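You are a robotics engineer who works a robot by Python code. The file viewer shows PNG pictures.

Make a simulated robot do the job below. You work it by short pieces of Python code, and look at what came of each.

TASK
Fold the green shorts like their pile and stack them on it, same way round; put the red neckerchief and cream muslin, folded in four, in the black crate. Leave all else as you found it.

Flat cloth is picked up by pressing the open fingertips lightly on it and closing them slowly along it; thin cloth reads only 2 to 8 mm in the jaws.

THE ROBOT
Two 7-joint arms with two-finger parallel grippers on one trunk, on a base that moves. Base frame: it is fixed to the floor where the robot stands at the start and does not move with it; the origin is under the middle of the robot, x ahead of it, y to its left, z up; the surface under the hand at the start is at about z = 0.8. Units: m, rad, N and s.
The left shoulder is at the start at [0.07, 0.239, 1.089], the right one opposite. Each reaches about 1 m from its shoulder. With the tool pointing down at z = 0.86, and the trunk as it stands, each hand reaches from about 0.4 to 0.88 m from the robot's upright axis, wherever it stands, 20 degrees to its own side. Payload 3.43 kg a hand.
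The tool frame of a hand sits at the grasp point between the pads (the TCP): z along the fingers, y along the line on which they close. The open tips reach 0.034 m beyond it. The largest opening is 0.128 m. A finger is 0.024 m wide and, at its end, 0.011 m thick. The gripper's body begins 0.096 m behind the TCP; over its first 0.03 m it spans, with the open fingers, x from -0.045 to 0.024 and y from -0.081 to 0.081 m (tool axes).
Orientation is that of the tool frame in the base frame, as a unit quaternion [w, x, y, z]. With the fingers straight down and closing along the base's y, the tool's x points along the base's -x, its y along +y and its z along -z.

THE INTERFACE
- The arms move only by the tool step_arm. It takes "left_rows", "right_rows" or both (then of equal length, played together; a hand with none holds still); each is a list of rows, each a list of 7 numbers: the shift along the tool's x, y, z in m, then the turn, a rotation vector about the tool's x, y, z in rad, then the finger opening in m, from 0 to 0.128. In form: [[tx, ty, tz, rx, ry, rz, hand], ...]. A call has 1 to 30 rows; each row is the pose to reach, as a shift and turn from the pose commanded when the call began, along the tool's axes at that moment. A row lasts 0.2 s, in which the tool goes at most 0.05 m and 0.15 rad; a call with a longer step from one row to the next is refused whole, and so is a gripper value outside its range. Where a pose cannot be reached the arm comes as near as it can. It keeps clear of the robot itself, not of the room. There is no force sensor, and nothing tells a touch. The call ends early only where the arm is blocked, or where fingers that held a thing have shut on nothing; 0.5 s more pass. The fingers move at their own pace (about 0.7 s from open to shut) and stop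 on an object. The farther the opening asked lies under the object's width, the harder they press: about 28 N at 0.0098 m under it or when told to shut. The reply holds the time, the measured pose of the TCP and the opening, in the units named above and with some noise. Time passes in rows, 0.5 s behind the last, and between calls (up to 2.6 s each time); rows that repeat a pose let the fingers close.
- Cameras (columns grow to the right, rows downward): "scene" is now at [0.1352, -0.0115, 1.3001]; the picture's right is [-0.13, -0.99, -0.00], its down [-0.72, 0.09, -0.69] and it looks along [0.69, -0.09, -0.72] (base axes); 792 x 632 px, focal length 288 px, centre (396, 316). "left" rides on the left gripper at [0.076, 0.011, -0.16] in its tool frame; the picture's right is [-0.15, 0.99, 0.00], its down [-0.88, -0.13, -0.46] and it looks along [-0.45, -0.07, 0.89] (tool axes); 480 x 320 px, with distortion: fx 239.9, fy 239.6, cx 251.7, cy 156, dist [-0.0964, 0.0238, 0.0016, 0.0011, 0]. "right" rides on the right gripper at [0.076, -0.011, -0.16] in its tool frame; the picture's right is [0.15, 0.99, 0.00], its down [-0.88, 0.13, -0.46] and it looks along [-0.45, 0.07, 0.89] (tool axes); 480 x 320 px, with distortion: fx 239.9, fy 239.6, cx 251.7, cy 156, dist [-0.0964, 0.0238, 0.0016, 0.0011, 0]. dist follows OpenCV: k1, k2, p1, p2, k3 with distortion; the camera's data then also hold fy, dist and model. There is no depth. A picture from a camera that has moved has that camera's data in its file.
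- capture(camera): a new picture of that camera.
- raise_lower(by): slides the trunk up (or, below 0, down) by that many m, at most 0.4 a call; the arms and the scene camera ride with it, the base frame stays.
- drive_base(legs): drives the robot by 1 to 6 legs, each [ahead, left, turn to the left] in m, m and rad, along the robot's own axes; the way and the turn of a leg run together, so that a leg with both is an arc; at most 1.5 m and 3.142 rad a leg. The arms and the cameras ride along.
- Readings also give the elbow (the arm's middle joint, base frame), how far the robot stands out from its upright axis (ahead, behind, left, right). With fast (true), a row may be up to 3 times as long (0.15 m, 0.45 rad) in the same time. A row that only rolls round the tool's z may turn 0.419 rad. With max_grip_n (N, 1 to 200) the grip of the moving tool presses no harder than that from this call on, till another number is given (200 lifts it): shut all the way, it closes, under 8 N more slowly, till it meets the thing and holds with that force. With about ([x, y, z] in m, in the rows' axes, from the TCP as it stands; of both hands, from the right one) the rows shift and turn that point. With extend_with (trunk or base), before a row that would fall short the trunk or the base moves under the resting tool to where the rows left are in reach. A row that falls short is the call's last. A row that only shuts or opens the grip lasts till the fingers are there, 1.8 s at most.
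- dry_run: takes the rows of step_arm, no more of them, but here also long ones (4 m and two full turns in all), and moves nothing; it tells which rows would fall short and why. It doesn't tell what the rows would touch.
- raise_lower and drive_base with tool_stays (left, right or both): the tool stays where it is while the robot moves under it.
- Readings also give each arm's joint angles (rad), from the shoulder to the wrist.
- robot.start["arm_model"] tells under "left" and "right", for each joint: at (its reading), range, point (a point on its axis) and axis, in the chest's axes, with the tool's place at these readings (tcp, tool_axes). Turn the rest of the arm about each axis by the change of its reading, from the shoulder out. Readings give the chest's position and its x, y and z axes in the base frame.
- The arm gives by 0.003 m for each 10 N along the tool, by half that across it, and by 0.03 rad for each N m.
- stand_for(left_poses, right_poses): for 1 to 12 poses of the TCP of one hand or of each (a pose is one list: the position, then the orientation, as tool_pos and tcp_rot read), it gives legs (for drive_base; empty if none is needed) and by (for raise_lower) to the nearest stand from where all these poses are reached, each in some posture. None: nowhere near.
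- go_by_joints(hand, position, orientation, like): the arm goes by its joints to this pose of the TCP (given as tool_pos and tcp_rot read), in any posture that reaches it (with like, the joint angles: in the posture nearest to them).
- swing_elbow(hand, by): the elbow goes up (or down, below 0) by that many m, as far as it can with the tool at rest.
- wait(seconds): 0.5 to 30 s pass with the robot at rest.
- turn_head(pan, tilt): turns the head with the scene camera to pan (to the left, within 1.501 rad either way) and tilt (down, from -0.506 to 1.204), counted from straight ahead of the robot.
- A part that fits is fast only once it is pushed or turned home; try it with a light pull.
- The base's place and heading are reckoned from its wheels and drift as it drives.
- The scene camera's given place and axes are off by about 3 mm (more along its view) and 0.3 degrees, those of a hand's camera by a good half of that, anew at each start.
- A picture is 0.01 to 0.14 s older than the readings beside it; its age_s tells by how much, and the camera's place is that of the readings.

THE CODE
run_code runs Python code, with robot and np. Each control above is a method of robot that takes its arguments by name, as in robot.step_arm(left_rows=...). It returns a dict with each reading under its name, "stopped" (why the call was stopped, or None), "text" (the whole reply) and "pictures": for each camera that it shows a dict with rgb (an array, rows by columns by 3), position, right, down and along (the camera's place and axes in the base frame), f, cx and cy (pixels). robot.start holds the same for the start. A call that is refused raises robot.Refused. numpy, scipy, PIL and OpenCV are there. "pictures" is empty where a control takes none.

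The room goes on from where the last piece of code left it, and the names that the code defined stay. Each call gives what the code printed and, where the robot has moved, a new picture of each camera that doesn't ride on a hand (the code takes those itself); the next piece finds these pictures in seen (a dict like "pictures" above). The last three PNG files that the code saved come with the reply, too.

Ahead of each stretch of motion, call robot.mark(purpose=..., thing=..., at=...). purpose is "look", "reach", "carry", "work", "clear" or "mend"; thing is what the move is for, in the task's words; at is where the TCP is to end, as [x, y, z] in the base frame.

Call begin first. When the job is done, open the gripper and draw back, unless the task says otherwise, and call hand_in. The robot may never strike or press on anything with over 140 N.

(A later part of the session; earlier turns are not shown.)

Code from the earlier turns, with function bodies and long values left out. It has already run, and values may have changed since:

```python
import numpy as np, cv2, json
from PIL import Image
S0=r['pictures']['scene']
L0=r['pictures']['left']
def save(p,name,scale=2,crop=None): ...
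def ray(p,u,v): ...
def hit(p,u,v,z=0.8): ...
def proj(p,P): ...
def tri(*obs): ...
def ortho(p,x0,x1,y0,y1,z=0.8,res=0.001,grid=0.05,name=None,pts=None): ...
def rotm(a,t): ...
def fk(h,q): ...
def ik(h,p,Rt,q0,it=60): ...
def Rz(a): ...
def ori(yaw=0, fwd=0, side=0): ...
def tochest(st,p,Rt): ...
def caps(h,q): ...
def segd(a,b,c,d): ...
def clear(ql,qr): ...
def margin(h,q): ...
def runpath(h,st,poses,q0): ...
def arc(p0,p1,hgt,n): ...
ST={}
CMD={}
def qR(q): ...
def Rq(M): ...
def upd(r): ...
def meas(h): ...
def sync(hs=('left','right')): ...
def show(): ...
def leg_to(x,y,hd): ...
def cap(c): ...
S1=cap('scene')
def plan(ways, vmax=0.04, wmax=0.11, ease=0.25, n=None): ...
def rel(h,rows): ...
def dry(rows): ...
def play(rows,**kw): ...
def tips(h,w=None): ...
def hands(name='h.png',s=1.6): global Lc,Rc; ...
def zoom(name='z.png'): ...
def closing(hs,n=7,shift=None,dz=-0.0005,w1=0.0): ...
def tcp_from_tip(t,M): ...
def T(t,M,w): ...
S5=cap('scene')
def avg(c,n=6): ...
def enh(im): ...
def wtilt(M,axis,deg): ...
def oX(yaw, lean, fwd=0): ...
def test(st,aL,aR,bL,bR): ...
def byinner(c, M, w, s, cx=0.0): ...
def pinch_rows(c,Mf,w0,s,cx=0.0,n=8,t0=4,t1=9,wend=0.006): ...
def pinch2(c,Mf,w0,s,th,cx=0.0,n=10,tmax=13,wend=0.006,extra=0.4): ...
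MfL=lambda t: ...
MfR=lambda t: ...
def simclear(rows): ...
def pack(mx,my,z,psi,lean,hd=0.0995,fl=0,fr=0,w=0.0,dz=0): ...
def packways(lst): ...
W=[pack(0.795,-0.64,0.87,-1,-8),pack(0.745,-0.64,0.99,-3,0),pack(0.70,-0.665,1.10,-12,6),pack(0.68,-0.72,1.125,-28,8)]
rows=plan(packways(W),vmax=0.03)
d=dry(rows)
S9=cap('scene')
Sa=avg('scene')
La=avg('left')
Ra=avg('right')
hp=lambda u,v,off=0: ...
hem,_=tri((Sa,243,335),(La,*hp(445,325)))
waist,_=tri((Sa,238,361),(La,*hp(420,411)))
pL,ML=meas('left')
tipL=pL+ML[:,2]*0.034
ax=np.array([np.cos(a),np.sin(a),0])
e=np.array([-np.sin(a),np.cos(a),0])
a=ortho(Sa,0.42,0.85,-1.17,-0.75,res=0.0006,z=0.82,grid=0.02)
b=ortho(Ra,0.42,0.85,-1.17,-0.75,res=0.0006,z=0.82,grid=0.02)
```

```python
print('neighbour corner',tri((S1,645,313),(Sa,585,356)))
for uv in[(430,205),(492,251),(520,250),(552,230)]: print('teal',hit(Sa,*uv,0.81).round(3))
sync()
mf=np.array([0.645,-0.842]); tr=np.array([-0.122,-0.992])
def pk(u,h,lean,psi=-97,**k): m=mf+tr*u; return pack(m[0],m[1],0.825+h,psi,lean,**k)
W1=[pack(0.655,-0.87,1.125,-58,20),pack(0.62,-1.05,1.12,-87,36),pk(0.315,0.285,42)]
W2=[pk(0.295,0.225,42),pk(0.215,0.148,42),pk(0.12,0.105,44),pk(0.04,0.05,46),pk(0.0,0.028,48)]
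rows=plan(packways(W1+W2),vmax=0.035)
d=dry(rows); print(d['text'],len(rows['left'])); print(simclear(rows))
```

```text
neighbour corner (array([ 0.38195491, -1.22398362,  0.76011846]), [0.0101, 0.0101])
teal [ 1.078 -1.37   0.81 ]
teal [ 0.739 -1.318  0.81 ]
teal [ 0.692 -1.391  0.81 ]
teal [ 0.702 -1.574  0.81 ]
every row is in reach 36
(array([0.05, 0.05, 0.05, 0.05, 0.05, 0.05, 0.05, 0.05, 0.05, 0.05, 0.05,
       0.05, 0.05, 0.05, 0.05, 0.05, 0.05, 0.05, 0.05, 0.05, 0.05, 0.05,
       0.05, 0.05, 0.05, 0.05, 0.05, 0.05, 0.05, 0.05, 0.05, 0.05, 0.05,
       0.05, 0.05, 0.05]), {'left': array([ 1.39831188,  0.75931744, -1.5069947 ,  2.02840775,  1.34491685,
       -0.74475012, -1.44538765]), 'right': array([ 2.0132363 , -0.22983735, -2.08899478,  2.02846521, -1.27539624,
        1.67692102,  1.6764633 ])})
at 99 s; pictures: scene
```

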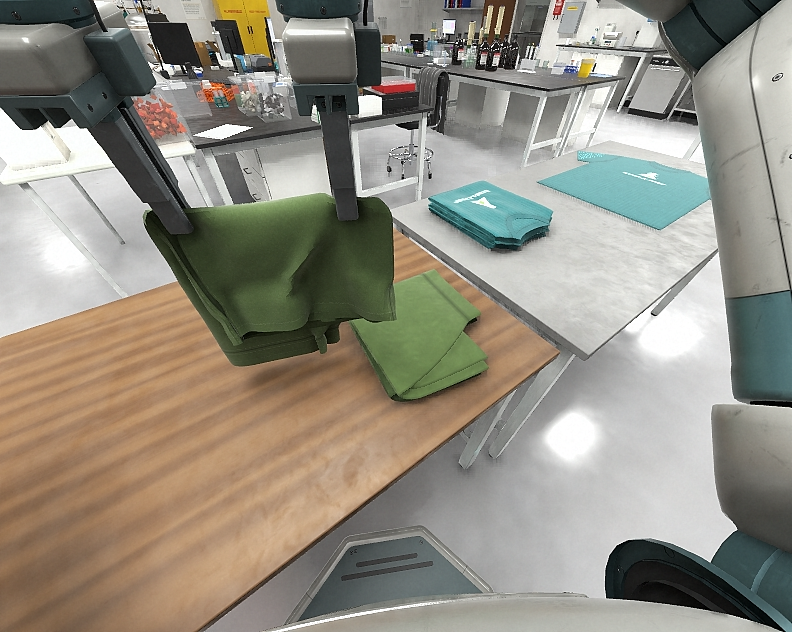

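```python
rows=plan(packways(W1),vmax=0.03,ease=0.35)
print(len(rows['left']))
play(rows); show(); hands()
S9=cap('scene'); save(S9,'s.png',3,(300,80,660,440))
```

```text
27
left [ 0.7063 -1.1462  1.1326] cmd [ 0.7081 -1.144   1.1353] z [-0.08 -0.66 -0.75] y [-0.09 -0.74  0.66] w 0.0066 q [1.817, -0.126, -1.302, 0.911, 1.7, -1.178, -1.684] elb [0.695, -0.668, 1.2]
right [ 0.5102 -1.1197  1.1347] cmd [ 0.5114 -1.1199  1.1353] z [-0.1  -0.66 -0.75] y [-0.12 -0.74  0.67] w 0.007 q [2.522, 0.607, -2.178, 2.026, -1.415, 1.817, 0.737] elb [0.238, -1.119, 1.377]
t 105.3 base [0.2051, -0.5654, -0.513] chest [0.2077, -0.5737, 1.0888] stopped None
at 107 s; pictures: scene, h.png, s.png
```

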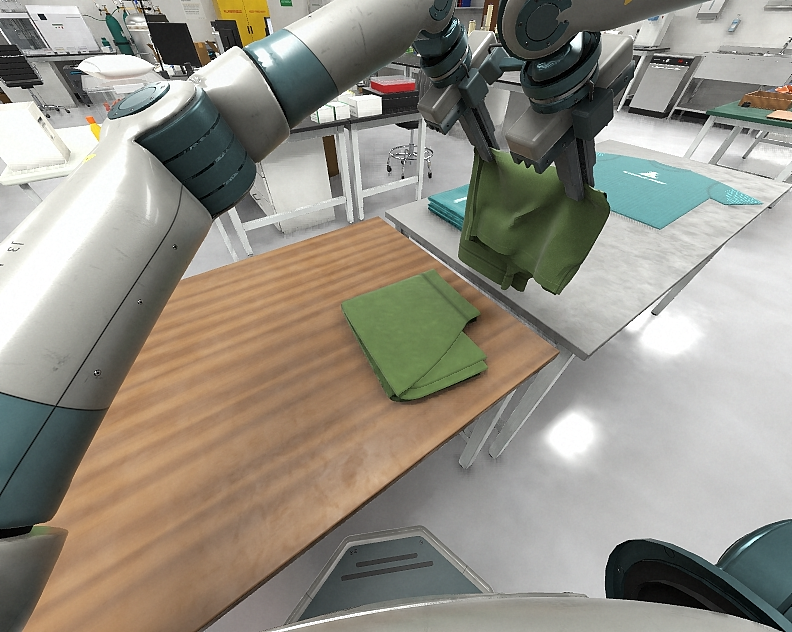

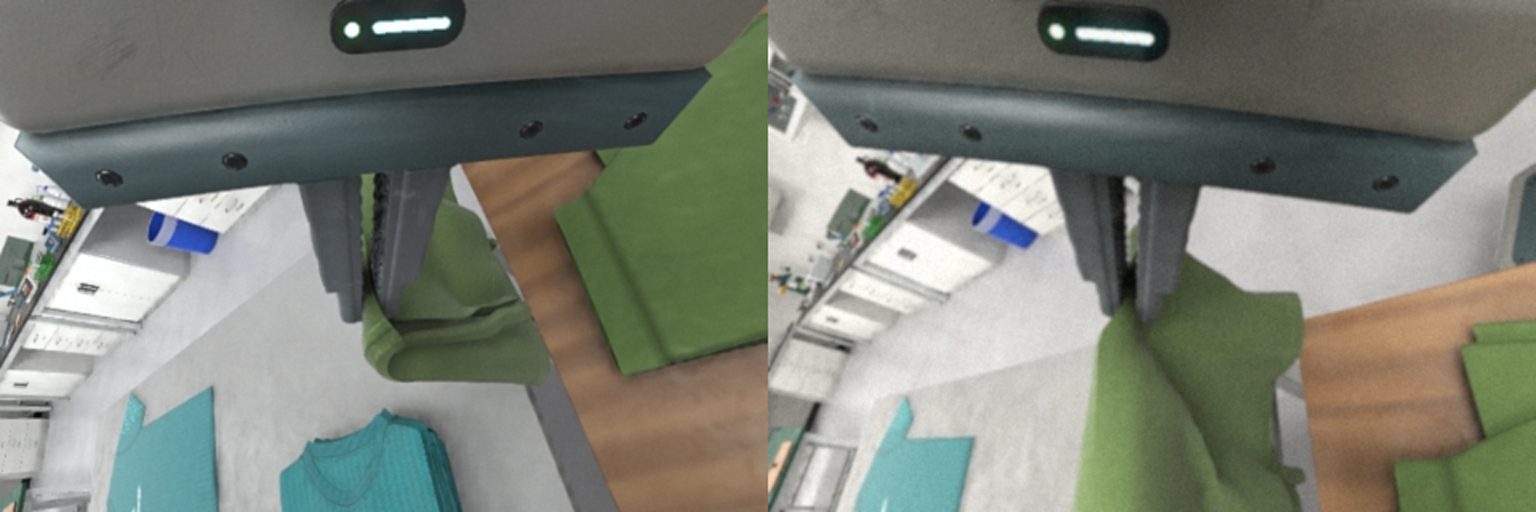

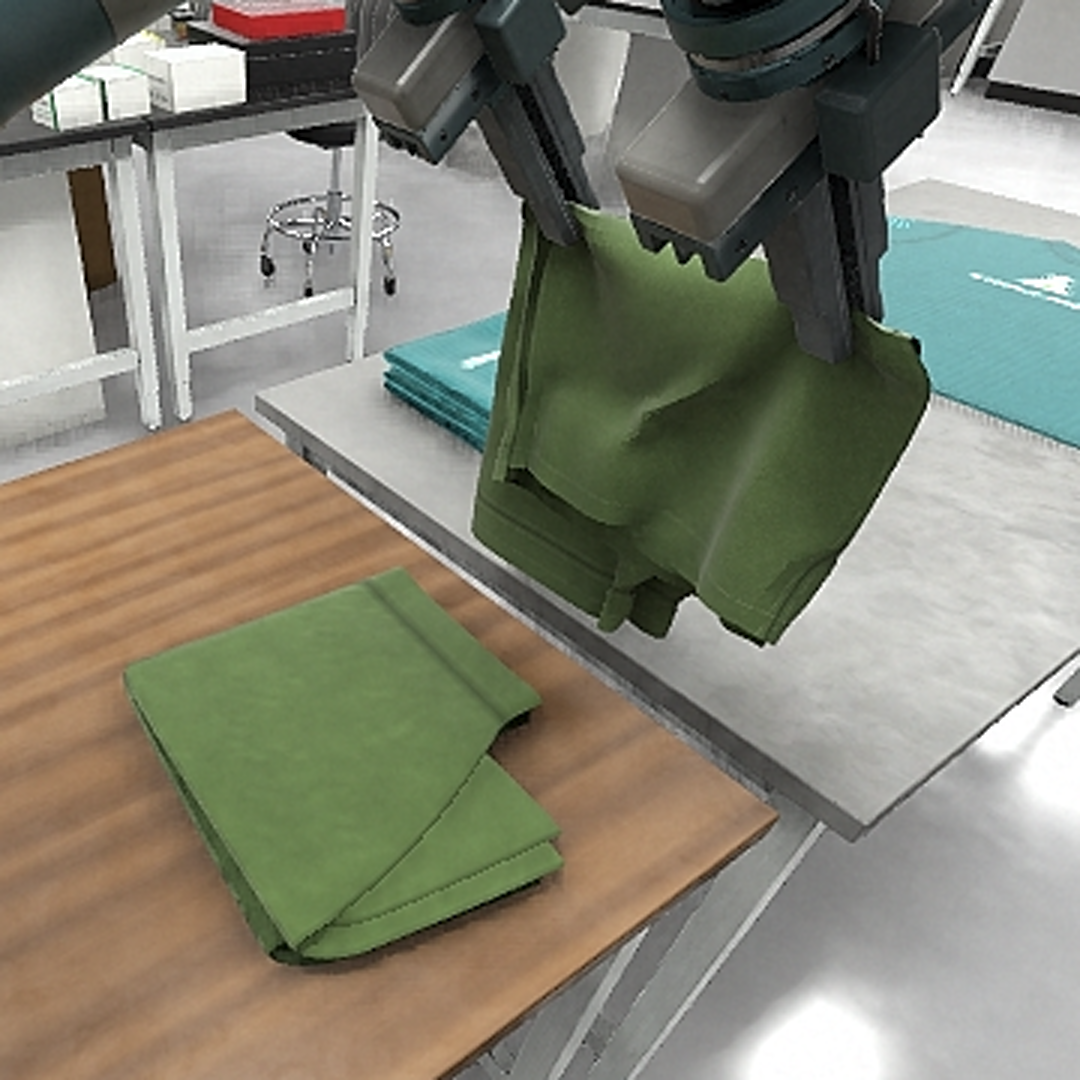

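```python
sync()
W2=[pk(0.288,0.228,42),pk(0.208,0.152,42),pk(0.115,0.108,44)]
rows=plan(packways(W2),vmax=0.02,ease=0.2)
print(len(rows['left']))
play(rows); show(); hands()
S9=cap('scene'); save(S9,'s.png',4,(300,190,580,440))
```

```text
18
left [ 0.7332 -0.9434  0.9567] cmd [ 0.7326 -0.9448  0.9575] z [-0.08 -0.69 -0.72] y [-0.09 -0.72  0.69] w 0.0066 q [1.557, 0.461, -1.44, 1.799, 1.445, -0.944, -1.374] elb [0.809, -0.45, 1.088]
right [ 0.537  -0.9207  0.9576] cmd [ 0.5359 -0.9206  0.9575] z [-0.11 -0.69 -0.72] y [-0.11 -0.71  0.7 ] w 0.007 q [2.217, 0.106, -2.11, 2.189, -1.307, 1.646, 1.452] elb [0.447, -1.001, 1.334]
t 113.4 base [0.2051, -0.5654, -0.513] chest [0.2087, -0.572, 1.0887] stopped None
at 113 s; pictures: scene, h.png, s.png
```

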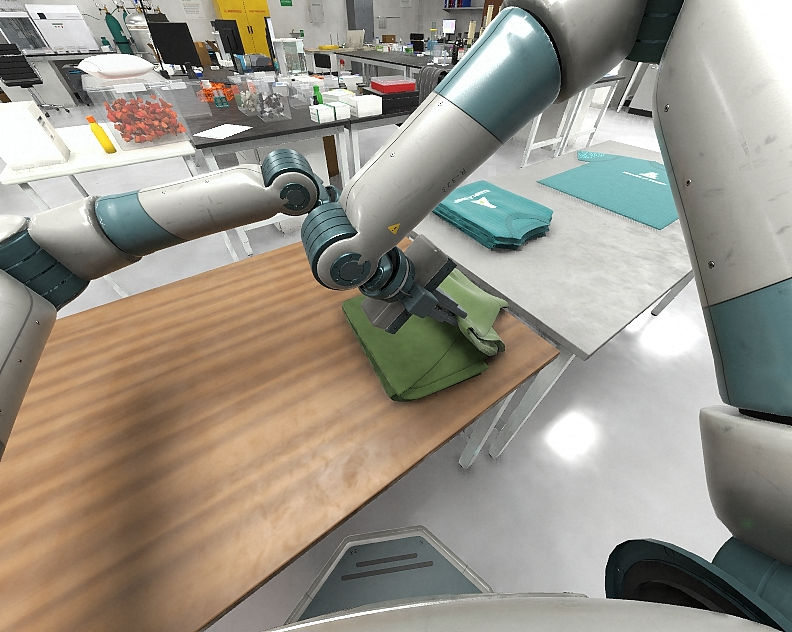

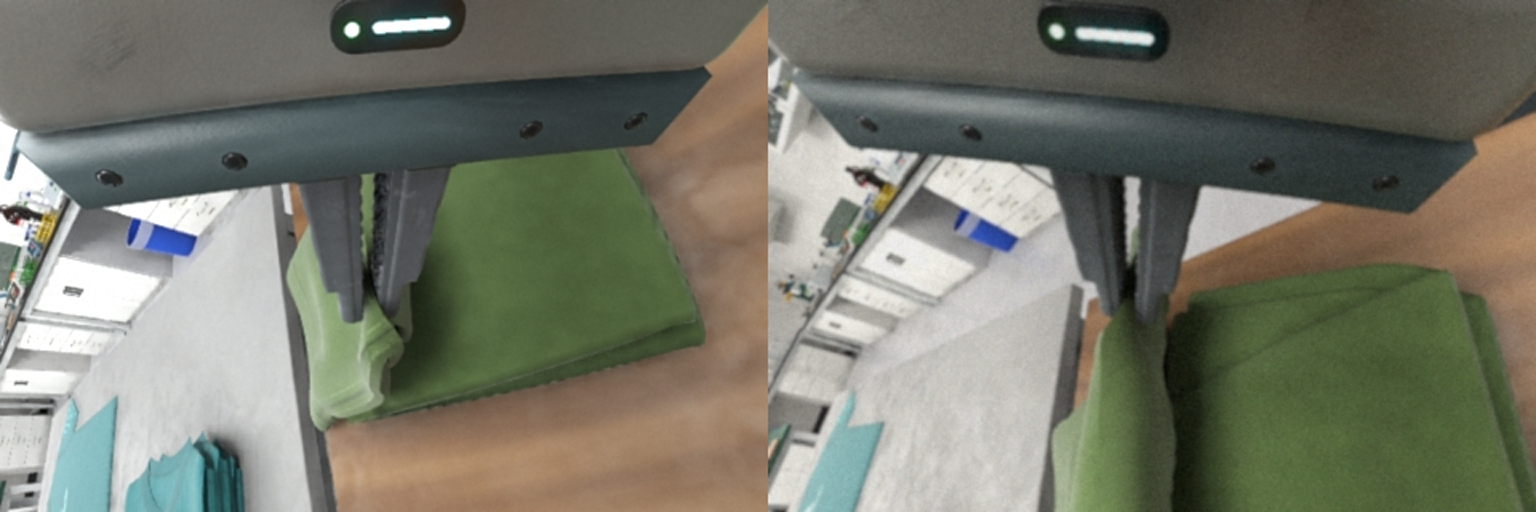

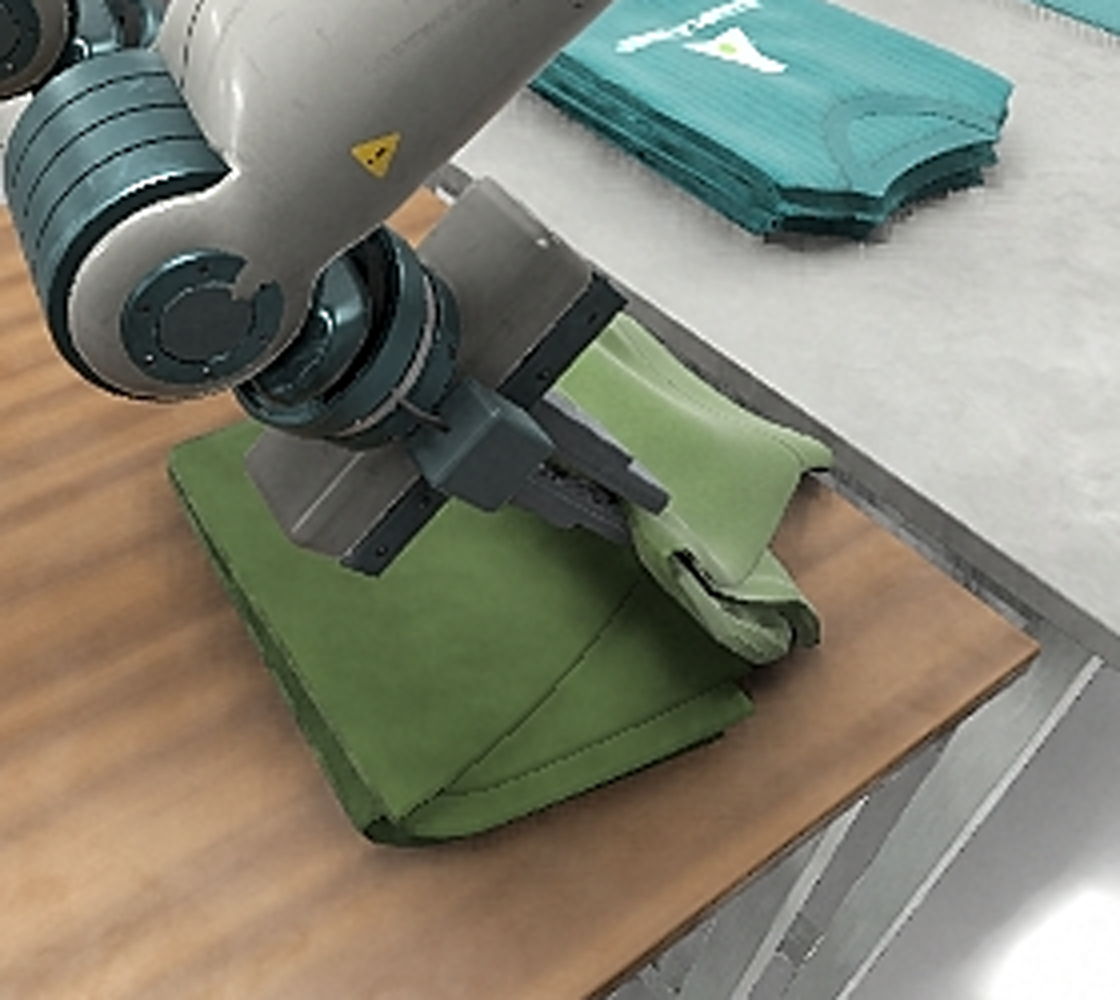

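```python
Sa=avg('scene');La=avg('left');Ra=avg('right')
save(enh(Sa['rgb'][285:385,430:530].copy()),'s.png',10)
save(enh(La['rgb'][30:190,190:320][::-1,::-1].copy()),'l.png',6)
save(enh(Ra['rgb'][0:160,190:320][::-1,::-1].copy()),'r.png',6)
```

```text
at 113 s; pictures: s.png, l.png, r.png
```

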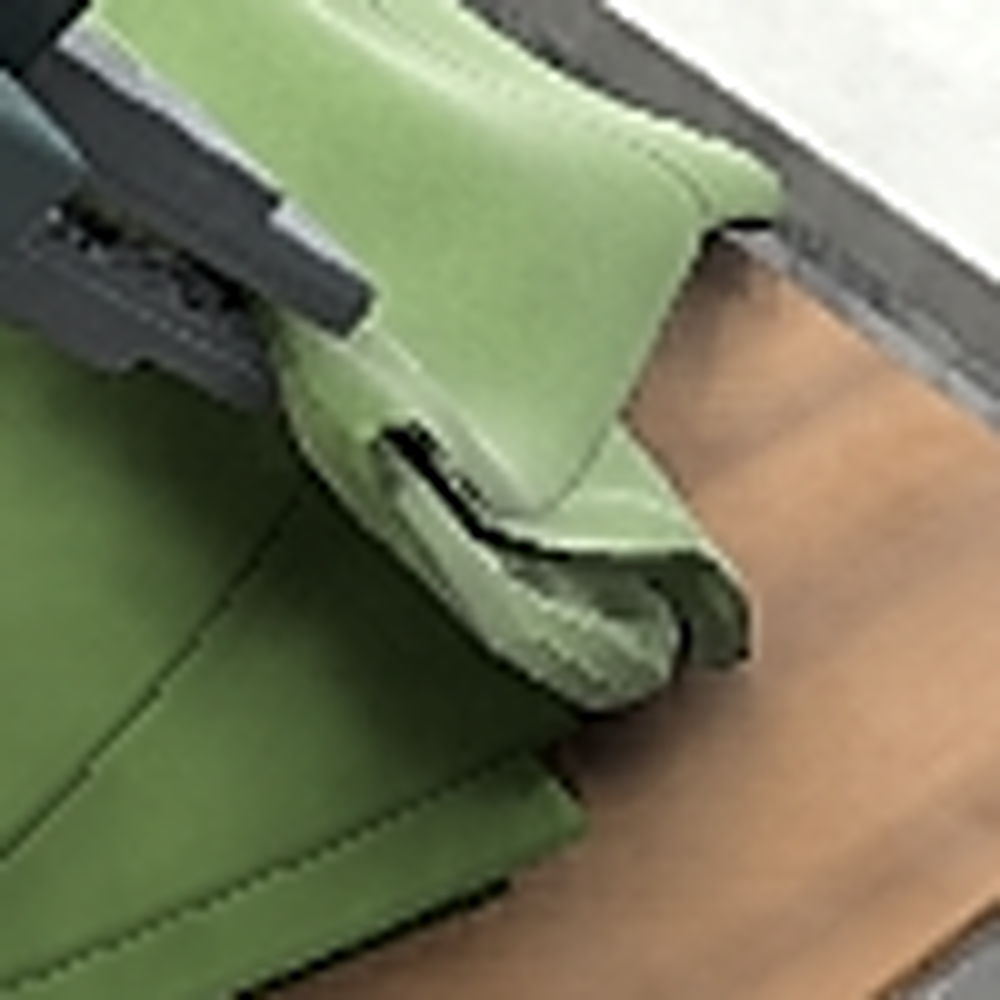

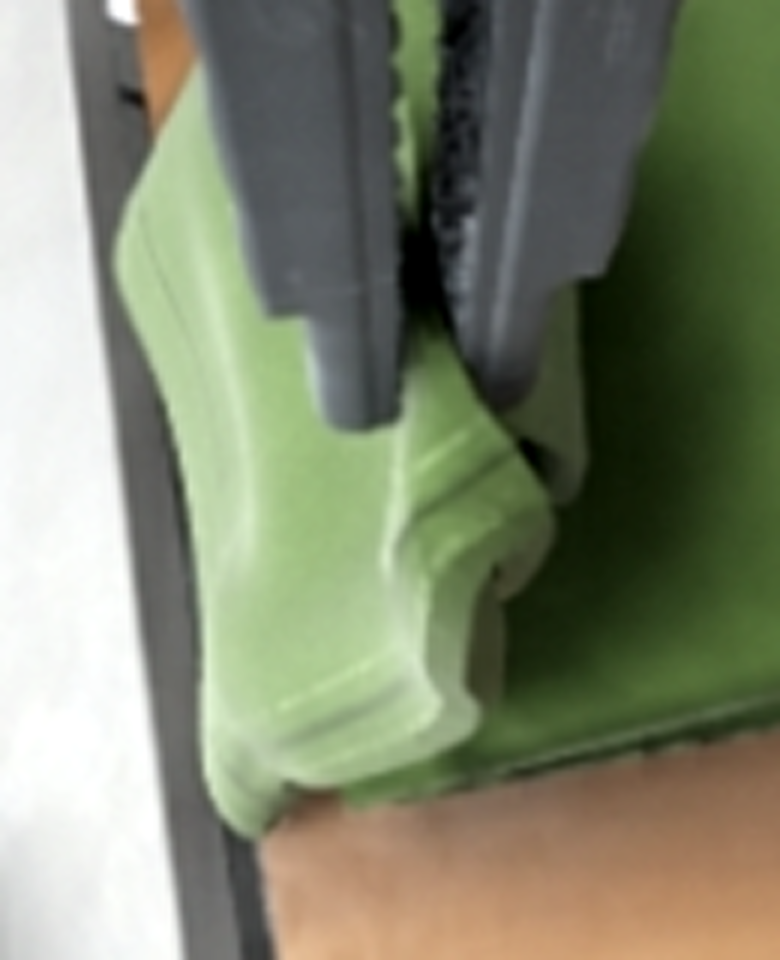

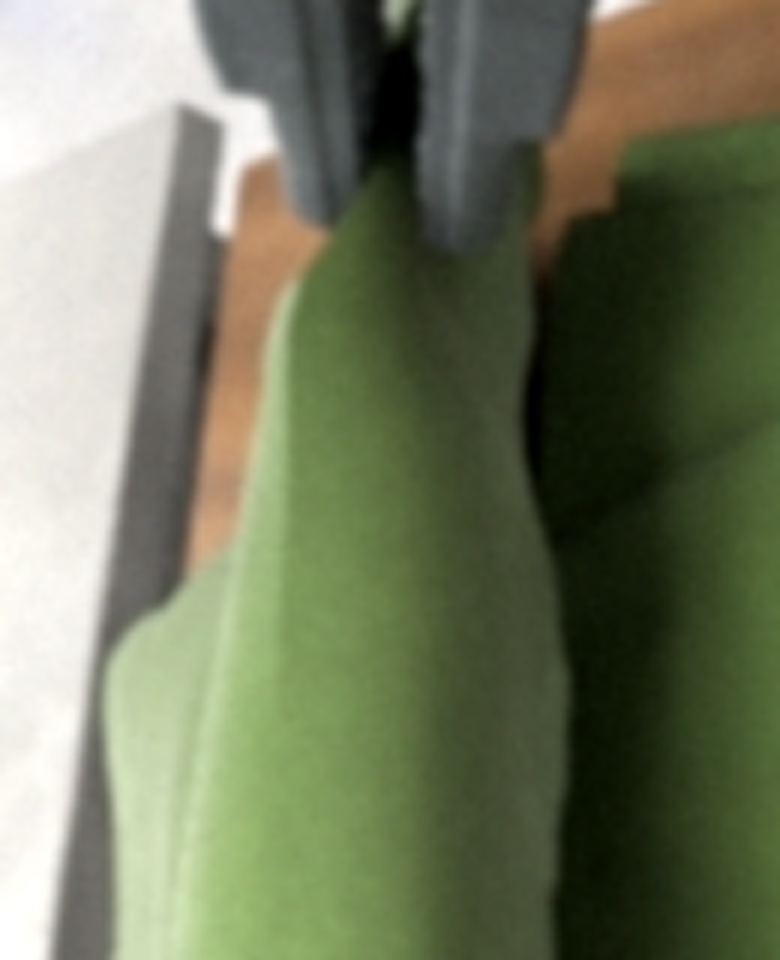

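```python
sync()
W3=[pk(0.045,0.06,46),pk(0.0,0.03,48)]
rows=plan(packways(W3),vmax=0.016,ease=0.3)
d=dry(rows); print(d['text'])
play(rows); show(); hands()
S9=cap('scene'); save(S9,'s.png',4,(280,190,560,440))
a=ortho(S9,0.42,0.85,-1.17,-0.75,res=0.0006,z=0.835,grid=0.02)
b=ortho(Lc,0.42,0.85,-1.17,-0.75,res=0.0006,z=0.835,grid=0.02)
Image.fromarray(np.hstack([a,b])).save('o.png')
```

```text
every row is in reach
left [ 0.7472 -0.8291  0.8773] cmd [ 0.7468 -0.829   0.8778] z [-0.09 -0.74 -0.67] y [-0.08 -0.66  0.75] w 0.0066 q [1.386, 0.763, -1.473, 2.035, 1.347, -0.766, -1.454] elb [0.801, -0.318, 1.031]
right [ 0.5495 -0.8053  0.8778] cmd [ 0.5502 -0.8049  0.8778] z [-0.11 -0.73 -0.67] y [-0.1  -0.67  0.74] w 0.007 q [2.061, -0.246, -2.103, 2.037, -1.25, 1.632, 1.667] elb [0.534, -0.879, 1.267]
t 116.6 base [0.2051, -0.5654, -0.513] chest [0.2088, -0.5709, 1.0884] stopped None
at 118 s; pictures: scene, h.png, s.png, o.png
```

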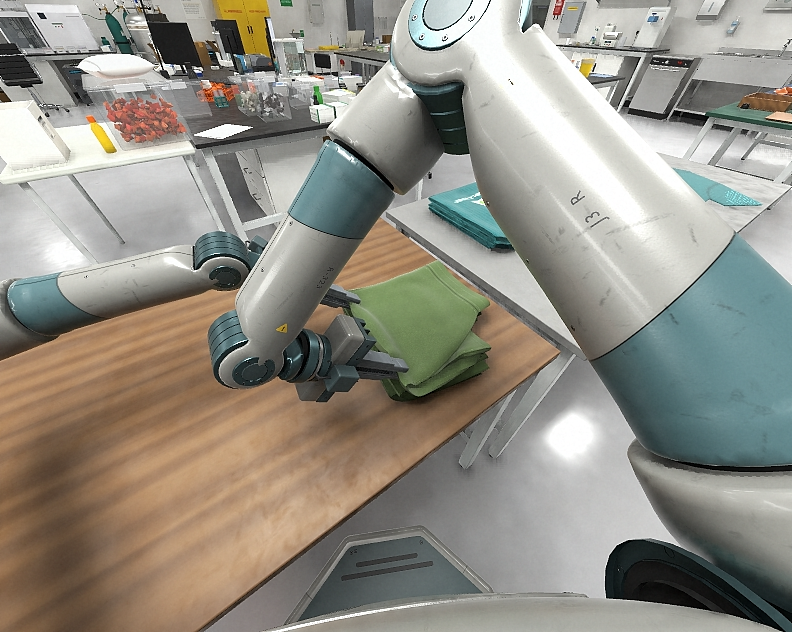

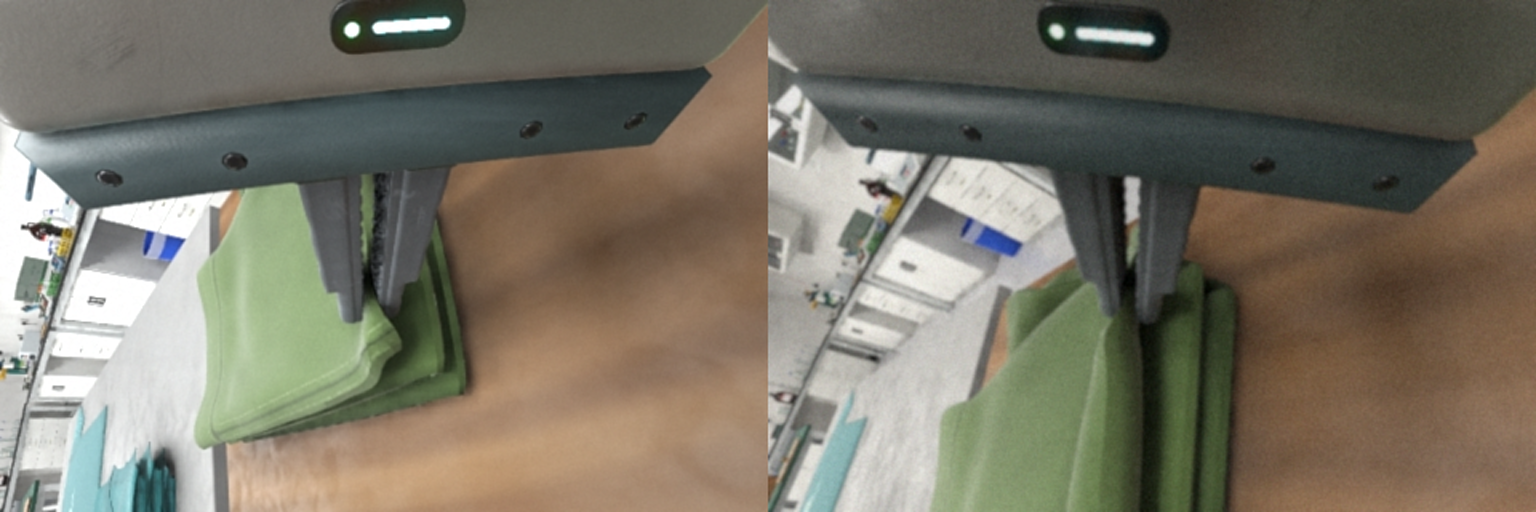

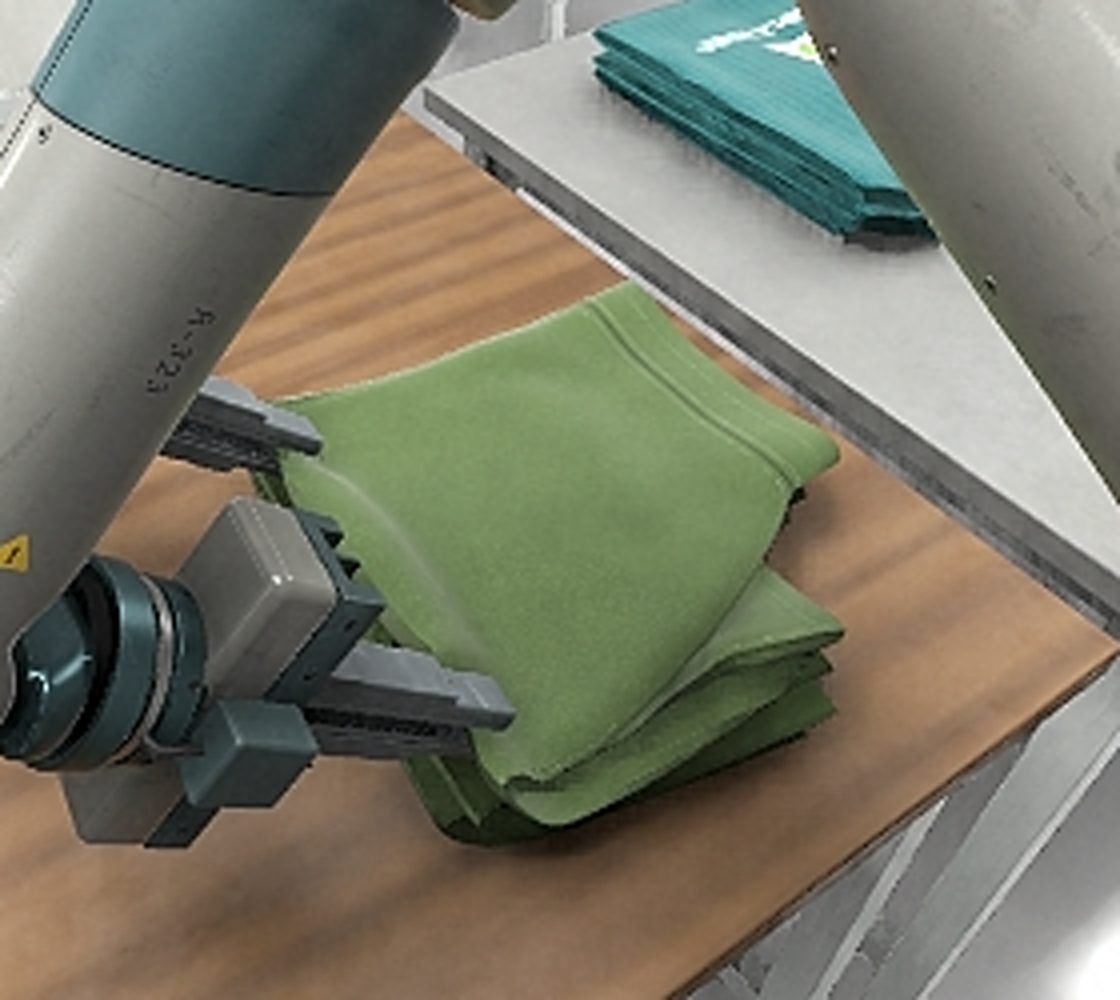

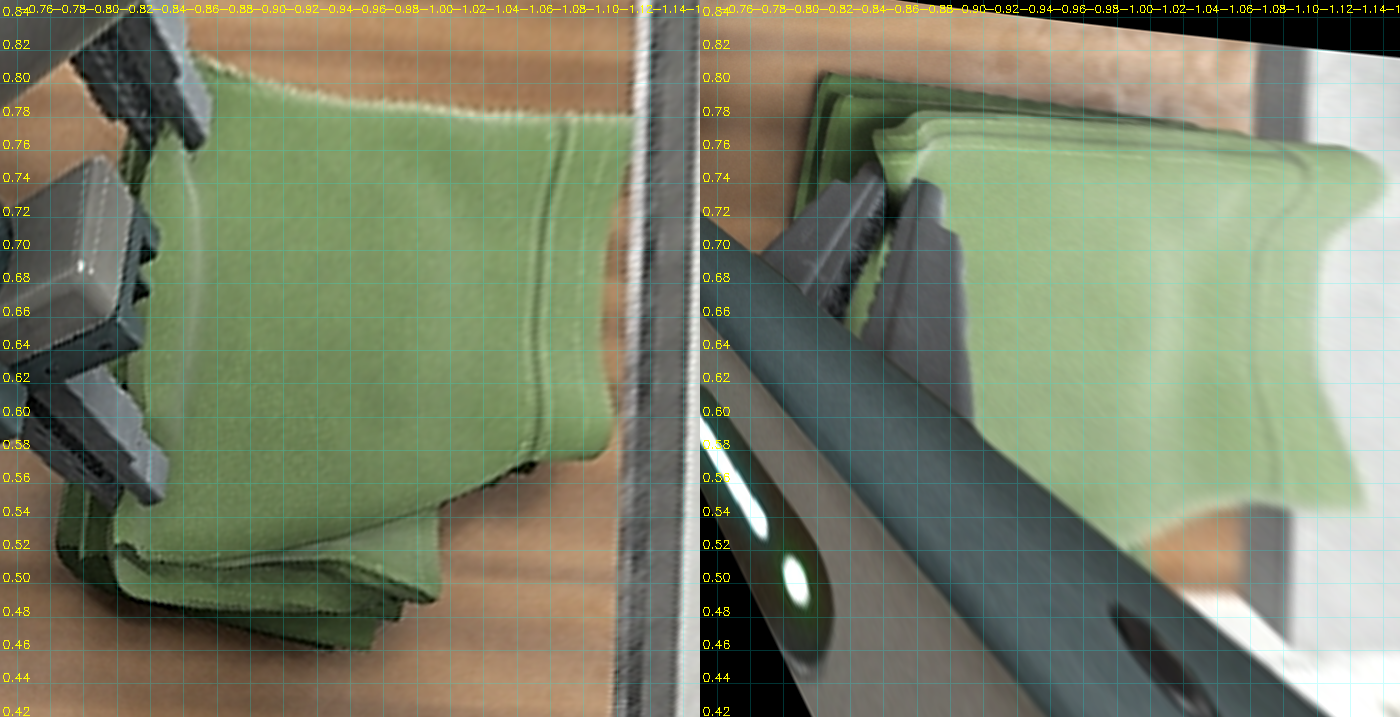

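```python
sync()
W4=[pk(-0.006,0.024,48),pk(-0.004,0.031,48,w=0.028),pk(-0.04,0.036,46,w=0.036)]
wy=packways(W4)
wy['left']+= [T([0.76,-0.735,0.905],oX(-97,30),0.036),T([0.78,-0.60,0.93],oX(-100,8),0.036)]
wy['right']+=[T([0.56,-0.745,0.905],oX(-99,30),0.036),T([0.56,-0.70,0.93],oX(-105,5),0.036)]
r1=plan({h:v[:3] for h,v in wy.items()},vmax=0.008,ease=0.1)
keep={h:list(CMD[h]) for h in CMD}
for h in CMD: CMD[h]=list(wy[h][2])
r2=plan({h:v[3:] for h,v in wy.items()},vmax=0.035,ease=0.2)
CMD.update(keep)
rows={h:r1[h]+r2[h] for h in r1}
d=dry(rows); print(d['text'],len(rows['left']),[round(float(r[2]),3) for r in rows['left']]); print(simclear(rows)[0])
if d['text'].startswith('every row'):
    robot.mark(purpose='clear',thing='green shorts',at=list(map(float,wy['left'][-1][0])))
    play(rows); show(); hands()
    S9=avg('scene'); save(S9,'s.png',5,(310,230,530,430))
    ortho(S9,0.42,0.85,-1.17,-0.75,res=0.0006,z=0.835,grid=0.02,name='o.png')
```

```text
every row is in reach 17 [0.0, 0.011, 0.029, 0.03, 0.032, 0.033, 0.035, 0.036, 0.036, 0.036, 0.036, 0.036, 0.036, 0.036, 0.036, 0.036, 0.036]
[0.05 0.05 0.05 0.05 0.05 0.05 0.05 0.05 0.05 0.05 0.05 0.05 0.05 0.05
 0.06 0.07 0.08]
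left [ 0.7811 -0.5953  0.9636] cmd [ 0.7808 -0.5953  0.9637] z [-0.03 -0.14 -0.99] y [-0.17 -0.97  0.14] w 0.0354 q [1.789, 0.979, -1.527, 2.089, 1.805, -1.562, -1.679] elb [0.774, -0.228, 1.148]
right [ 0.5616 -0.696   0.9637] cmd [ 0.5608 -0.6971  0.9639] z [-0.03 -0.09 -1.  ] y [-0.26 -0.96  0.1 ] w 0.0354 q [2.068, 0.052, -1.695, 2.075, -1.155, 1.356, 1.676] elb [0.484, -0.99, 1.291]
t 124.9 base [0.2051, -0.5654, -0.513] chest [0.2086, -0.5705, 1.089] stopped None
at 125 s; pictures: scene, h.png, s.png, o.png
```

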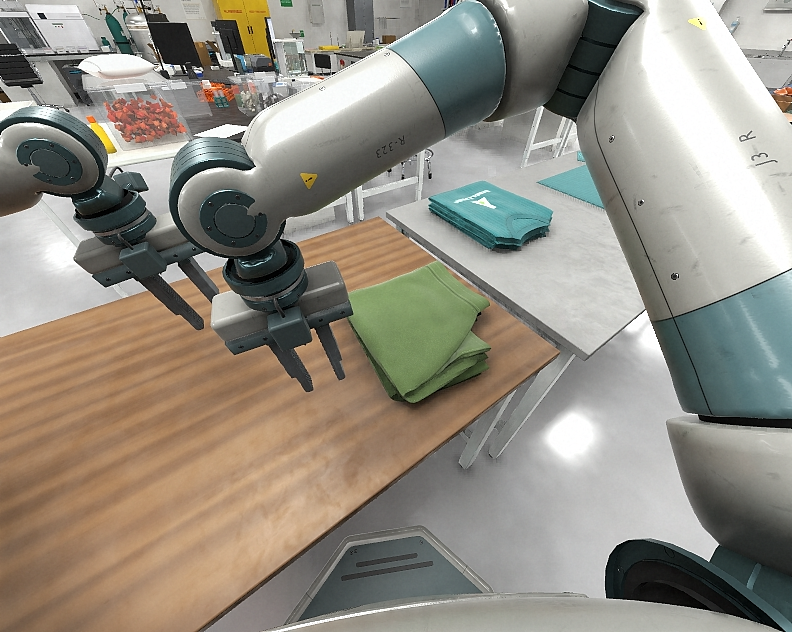

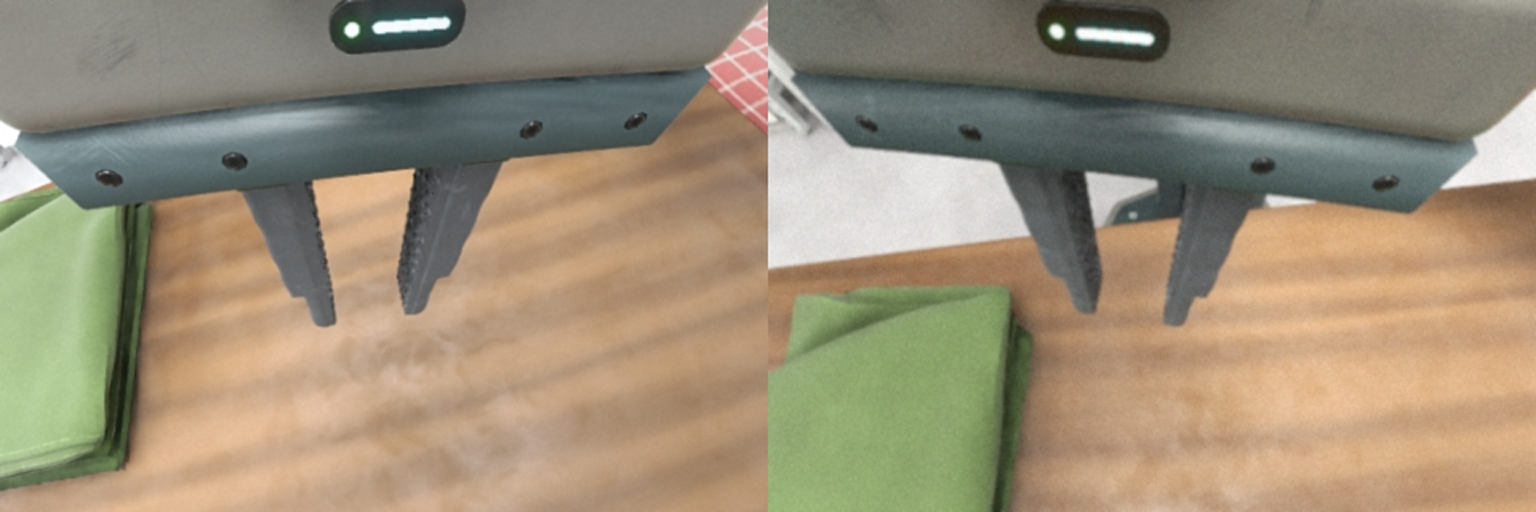

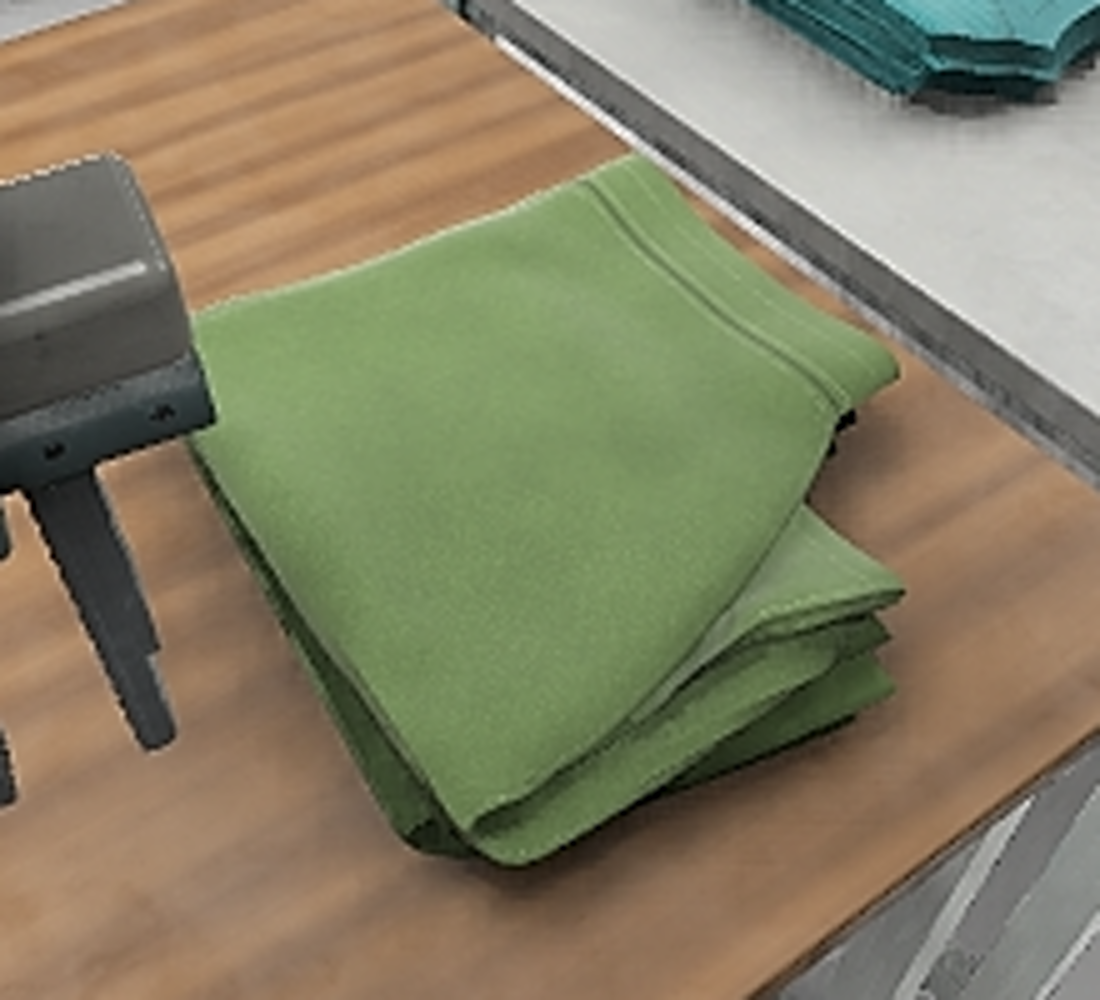

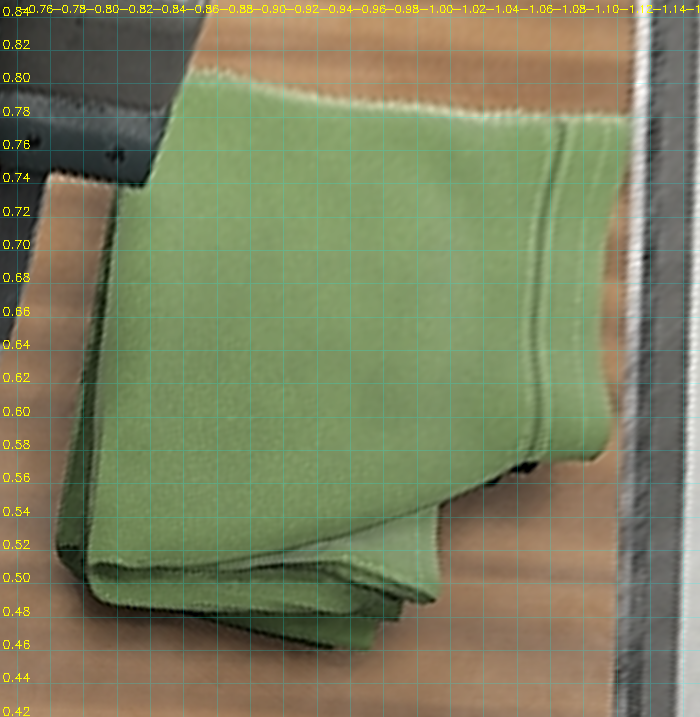

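```python
for nm,uv in dict(nl=(171,344),nr=(267,337),fr=(292,242)).items(): print('bottom',nm,hit(S0,*uv,0.8).round(3))
for z in(0.86,0.87): print(z,[hit(S0,*uv,z).round(3)[:2] for uv in[(152,322),(258,316),(287,222),(215,225)]])
print(tri((S0,258,316),(L0,356,52)))
print('red',[hit(S0,*uv,0.801).round(3)[:2] for uv in[(292.5,367),(436.5,352),(415,267.5),(307,275.5)]])
print('mus',[hit(S0,*uv,0.801).round(3)[:2] for uv in[(296.5,258.5),(391.5,256.5),(390.5,212)]],hit(S1,0,327,0.801).round(3))
ql0=np.array(ST['left_joint angles']); qr0=np.array(ST['right_joint angles'])
def oY(lean=0,fwd=0,yaw=0):
    # jaws close along y, camera on the far side; lean>0: fingers point to -y; fwd>0: fingers point to +x
    return oX(-90+yaw,lean,-fwd)
print(oY(20,0)[:,2],oY(0,20)[:,2])
def chk(st,Lp,Rp,q=None):
    st=(st[0],st[1],np.radians(st[2]),1.089)
    ql,el=runpath('left',st,[w[:2] for w in Lp],ql0); qr,er=runpath('right',st,[w[:2] for w in Rp],qr0)
    print(np.round(st,3),'\n L',el.round(2),np.round([margin('left',q) for q in ql],2),'\n R',er.round(2),np.round([margin('right',q) for q in qr],2),'\n c',np.round([clear(a,b) for a,b in zip(ql,qr)],2))
def side(x,y,z,lean,hd=0.055,spl=14): return T([x,y+hd,z],oX(0,lean,spl),0),T([x,y-hd,z],oX(0,lean,-spl),0)
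S=[side(0.65,0.085,0.80,0),side(0.65,0.09,1.03,0),side(0.62,0.33,1.02,-10),side(0.62,0.33,0.94,-20),side(0.77,0.33,0.82,-28),side(0.97,0.33,1.02,20),side(0.97,0.33,0.94,25),side(0.83,0.33,0.82,28)]
for st in[(0.15,0.12,0),(0.17,0.15,0),(0.2,0.15,0),(0.22,0.18,0),(0.2,0.2,-5)]:
    Lp=[T([0.525,0.005,0.80],oY(),0),T([0.525,0.0,0.96],oY(15),0),T([0.525,0.15,0.815],oY(30,-8),0)]+[a for a,b in S]
    Rp=[T([0.77,0.005,0.80],oY(),0),T([0.77,0.0,0.96],oY(15),0),T([0.77,0.15,0.815],oY(30),0)]+[b for a,b in S]
    chk(st,Lp,Rp)
    Lp=[T([0.895,0.05,0.80],oY(0,25),0),T([0.72,0.02,1.0],oY(10,10),0)]; Rp=[T([1.13,0.025,0.80],oY(0,32),0),T([0.96,0.0,1.0],oY(10,15),0)]
    chk(st,Lp,Rp)
```

```text
bottom nl [0.589 0.428 0.8  ]
bottom nr [0.583 0.223 0.8  ]
bottom fr [0.976 0.214 0.8  ]
0.86 [array([0.601, 0.438]), array([0.591, 0.224]), array([0.992, 0.215]), array([1.002, 0.429])]
0.87 [array([0.59 , 0.428]), array([0.58 , 0.218]), array([0.973, 0.21 ]), array([0.982, 0.419])]
(array([0.57725682, 0.21532762, 0.87248465]), [0.0015, 0.0015])
red [array([0.493, 0.156]), array([ 0.492, -0.145]), array([ 0.792, -0.151]), array([0.795, 0.152])]
mus [array([0.881, 0.189]), array([ 0.855, -0.091]), array([ 1.134, -0.12 ])] [1.172 0.139 0.801]
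[ 4.18853874e-17 -3.42020143e-01 -9.39692621e-01] [ 3.42020143e-01  4.18853874e-17 -9.39692621e-01]
[0.15  0.12  0.    1.089] 
 L [0. 0. 0. 0. 0. 0. 0. 0. 0. 0. 0.] [0.38 0.39 0.12 0.44 0.41 0.2  0.24 0.18 0.55 0.75 0.58] 
 R [0. 0. 0. 0. 0. 0. 0. 0. 0. 0. 0.] [0.63 0.37 0.19 0.39 0.53 0.49 0.48 0.22 0.18 0.29 0.36] 
 c [0.09 0.08 0.07 0.06 0.06 0.06 0.06 0.06 0.06 0.06 0.06]
[0.15  0.12  0.    1.089] 
 L [0. 0.] [0.48 0.46] 
 R [0.01 0.  ] [0.23 0.44] 
 c [-0.03  0.01]
[0.17  0.15  0.    1.089] 
 L [0. 0. 0. 0. 0. 0. 0. 0. 0. 0. 0.] [0.29 0.41 0.08 0.42 0.41 0.21 0.26 0.2  0.53 0.72 0.49] 
 R [0. 0. 0. 0. 0. 0. 0. 0. 0. 0. 0.] [0.62 0.37 0.28 0.31 0.46 0.56 0.55 0.36 0.33 0.4  0.44] 
 c [0.09 0.08 0.07 0.06 0.06 0.06 0.06 0.06 0.06 0.06 0.06]
[0.17  0.15  0.    1.089] 
 L [0. 0.] [0.42 0.46] 
 R [0. 0.] [0.48 0.49] 
 c [-0.02  0.02]
[0.2   0.15  0.    1.089] 
 L [0.   0.   0.01 0.   0.   0.   0.   0.   0.   0.   0.  ] [0.26 0.36 0.03 0.33 0.4  0.21 0.26 0.2  0.5  0.68 0.4 ] 
 R [0. 0. 0. 0. 0. 0. 0. 0. 0. 0. 0.] [0.61 0.39 0.29 0.21 0.37 0.56 0.55 0.41 0.39 0.44 0.44] 
 c [0.1  0.07 0.06 0.06 0.06 0.06 0.06 0.06 0.06 0.06 0.06]
[0.2   0.15  0.    1.089] 
 L [0. 0.] [0.44 0.46] 
 R [0. 0.] [0.59 0.49] 
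 c [-0.    0.03]
[0.22  0.18  0.    1.089] 
 L [0.   0.   0.02 0.   0.   0.   0.   0.   0.   0.   0.  ] [0.17 0.33 0.03 0.32 0.39 0.23 0.29 0.22 0.47 0.65 0.32] 
 R [0. 0. 0. 0. 0. 0. 0. 0. 0. 0. 0.] [0.54 0.39 0.36 0.14 0.31 0.59 0.62 0.51 0.49 0.52 0.45] 
 c [0.08 0.05 0.06 0.06 0.06 0.06 0.06 0.06 0.06 0.06 0.06]
[0.22  0.18  0.    1.089] 
 L [0. 0.] [0.38 0.43] 
 R [0. 0.] [0.64 0.49] 
 c [0.   0.03]
[ 0.2    0.2   -0.087  1.089] 
 L [0.   0.   0.01 0.   0.   0.   0.   0.   0.   0.   0.  ] [0.23 0.39 0.03 0.34 0.38 0.24 0.31 0.24 0.46 0.64 0.32] 
 R [0. 0. 0. 0. 0. 0. 0. 0. 0. 0. 0.] [0.62 0.39 0.3  0.27 0.42 0.58 0.57 0.39 0.38 0.42 0.45] 
 c [0.09 0.06 0.06 0.06 0.06 0.06 0.06 0.06 0.06 0.06 0.06]
[ 0.2    0.2   -0.087  1.089] 
 L [0. 0.] [0.44 0.45] 
 R [0. 0.] [0.52 0.5 ] 
 c [-0.01  0.02]
at 125 s; pictures: none, as the robot has not moved
```

```python
lg=leg_to(0.172,0.15,0.0); print(lg)
robot.mark(purpose='reach',thing='red neckerchief',at=[0.525,0.005,0.834])
r=upd(robot.drive_base(legs=[lg])); print(r['text']); sync()
SA=avg('scene'); hands()
ortho(SA,0.40,1.22,-0.3,0.55,res=0.0008,z=0.801,name='o.png')
```

```text
[-0.21587098815191305, 0.6911513419600775, 0.513]
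time: 128.9
left_tool_pos: [0.6923, 0.3868, 0.9634]
left_tcp_rot: [0.07, 0.985, 0.16, 0.01]
left_gripper_width: 0.0354
left_joint angles: [1.789, 0.977, -1.529, 2.089, 1.805, -1.562, -1.677]
left_elbow: [0.51, 0.707, 1.148]
right_tool_pos: [0.5474, 0.1926, 0.9636]
right_tcp_rot: [0.044, 0.992, 0.118, 0.004]
right_gripper_width: 0.0354
right_joint angles: [2.066, 0.058, -1.695, 2.082, -1.159, 1.353, 1.677]
right_elbow: [0.62, -0.103, 1.29]
trunk travel left (down, up): [-0.569, 0.371]
robot x, y, heading: [0.1746, 0.1335, -0.015]
stands out: [0.61, 0.3, 0.65, 0.31]
chest position: [0.1776, 0.1348, 1.089]
chest axes: [[0.9999, -0.0118, -0.0041], [0.0118, 0.9999, -0.0008], [0.0041, 0.0007, 1.0]]
head pan, tilt: [-0.129, 0.803]
at 129 s; pictures: scene, h.png, o.png
```

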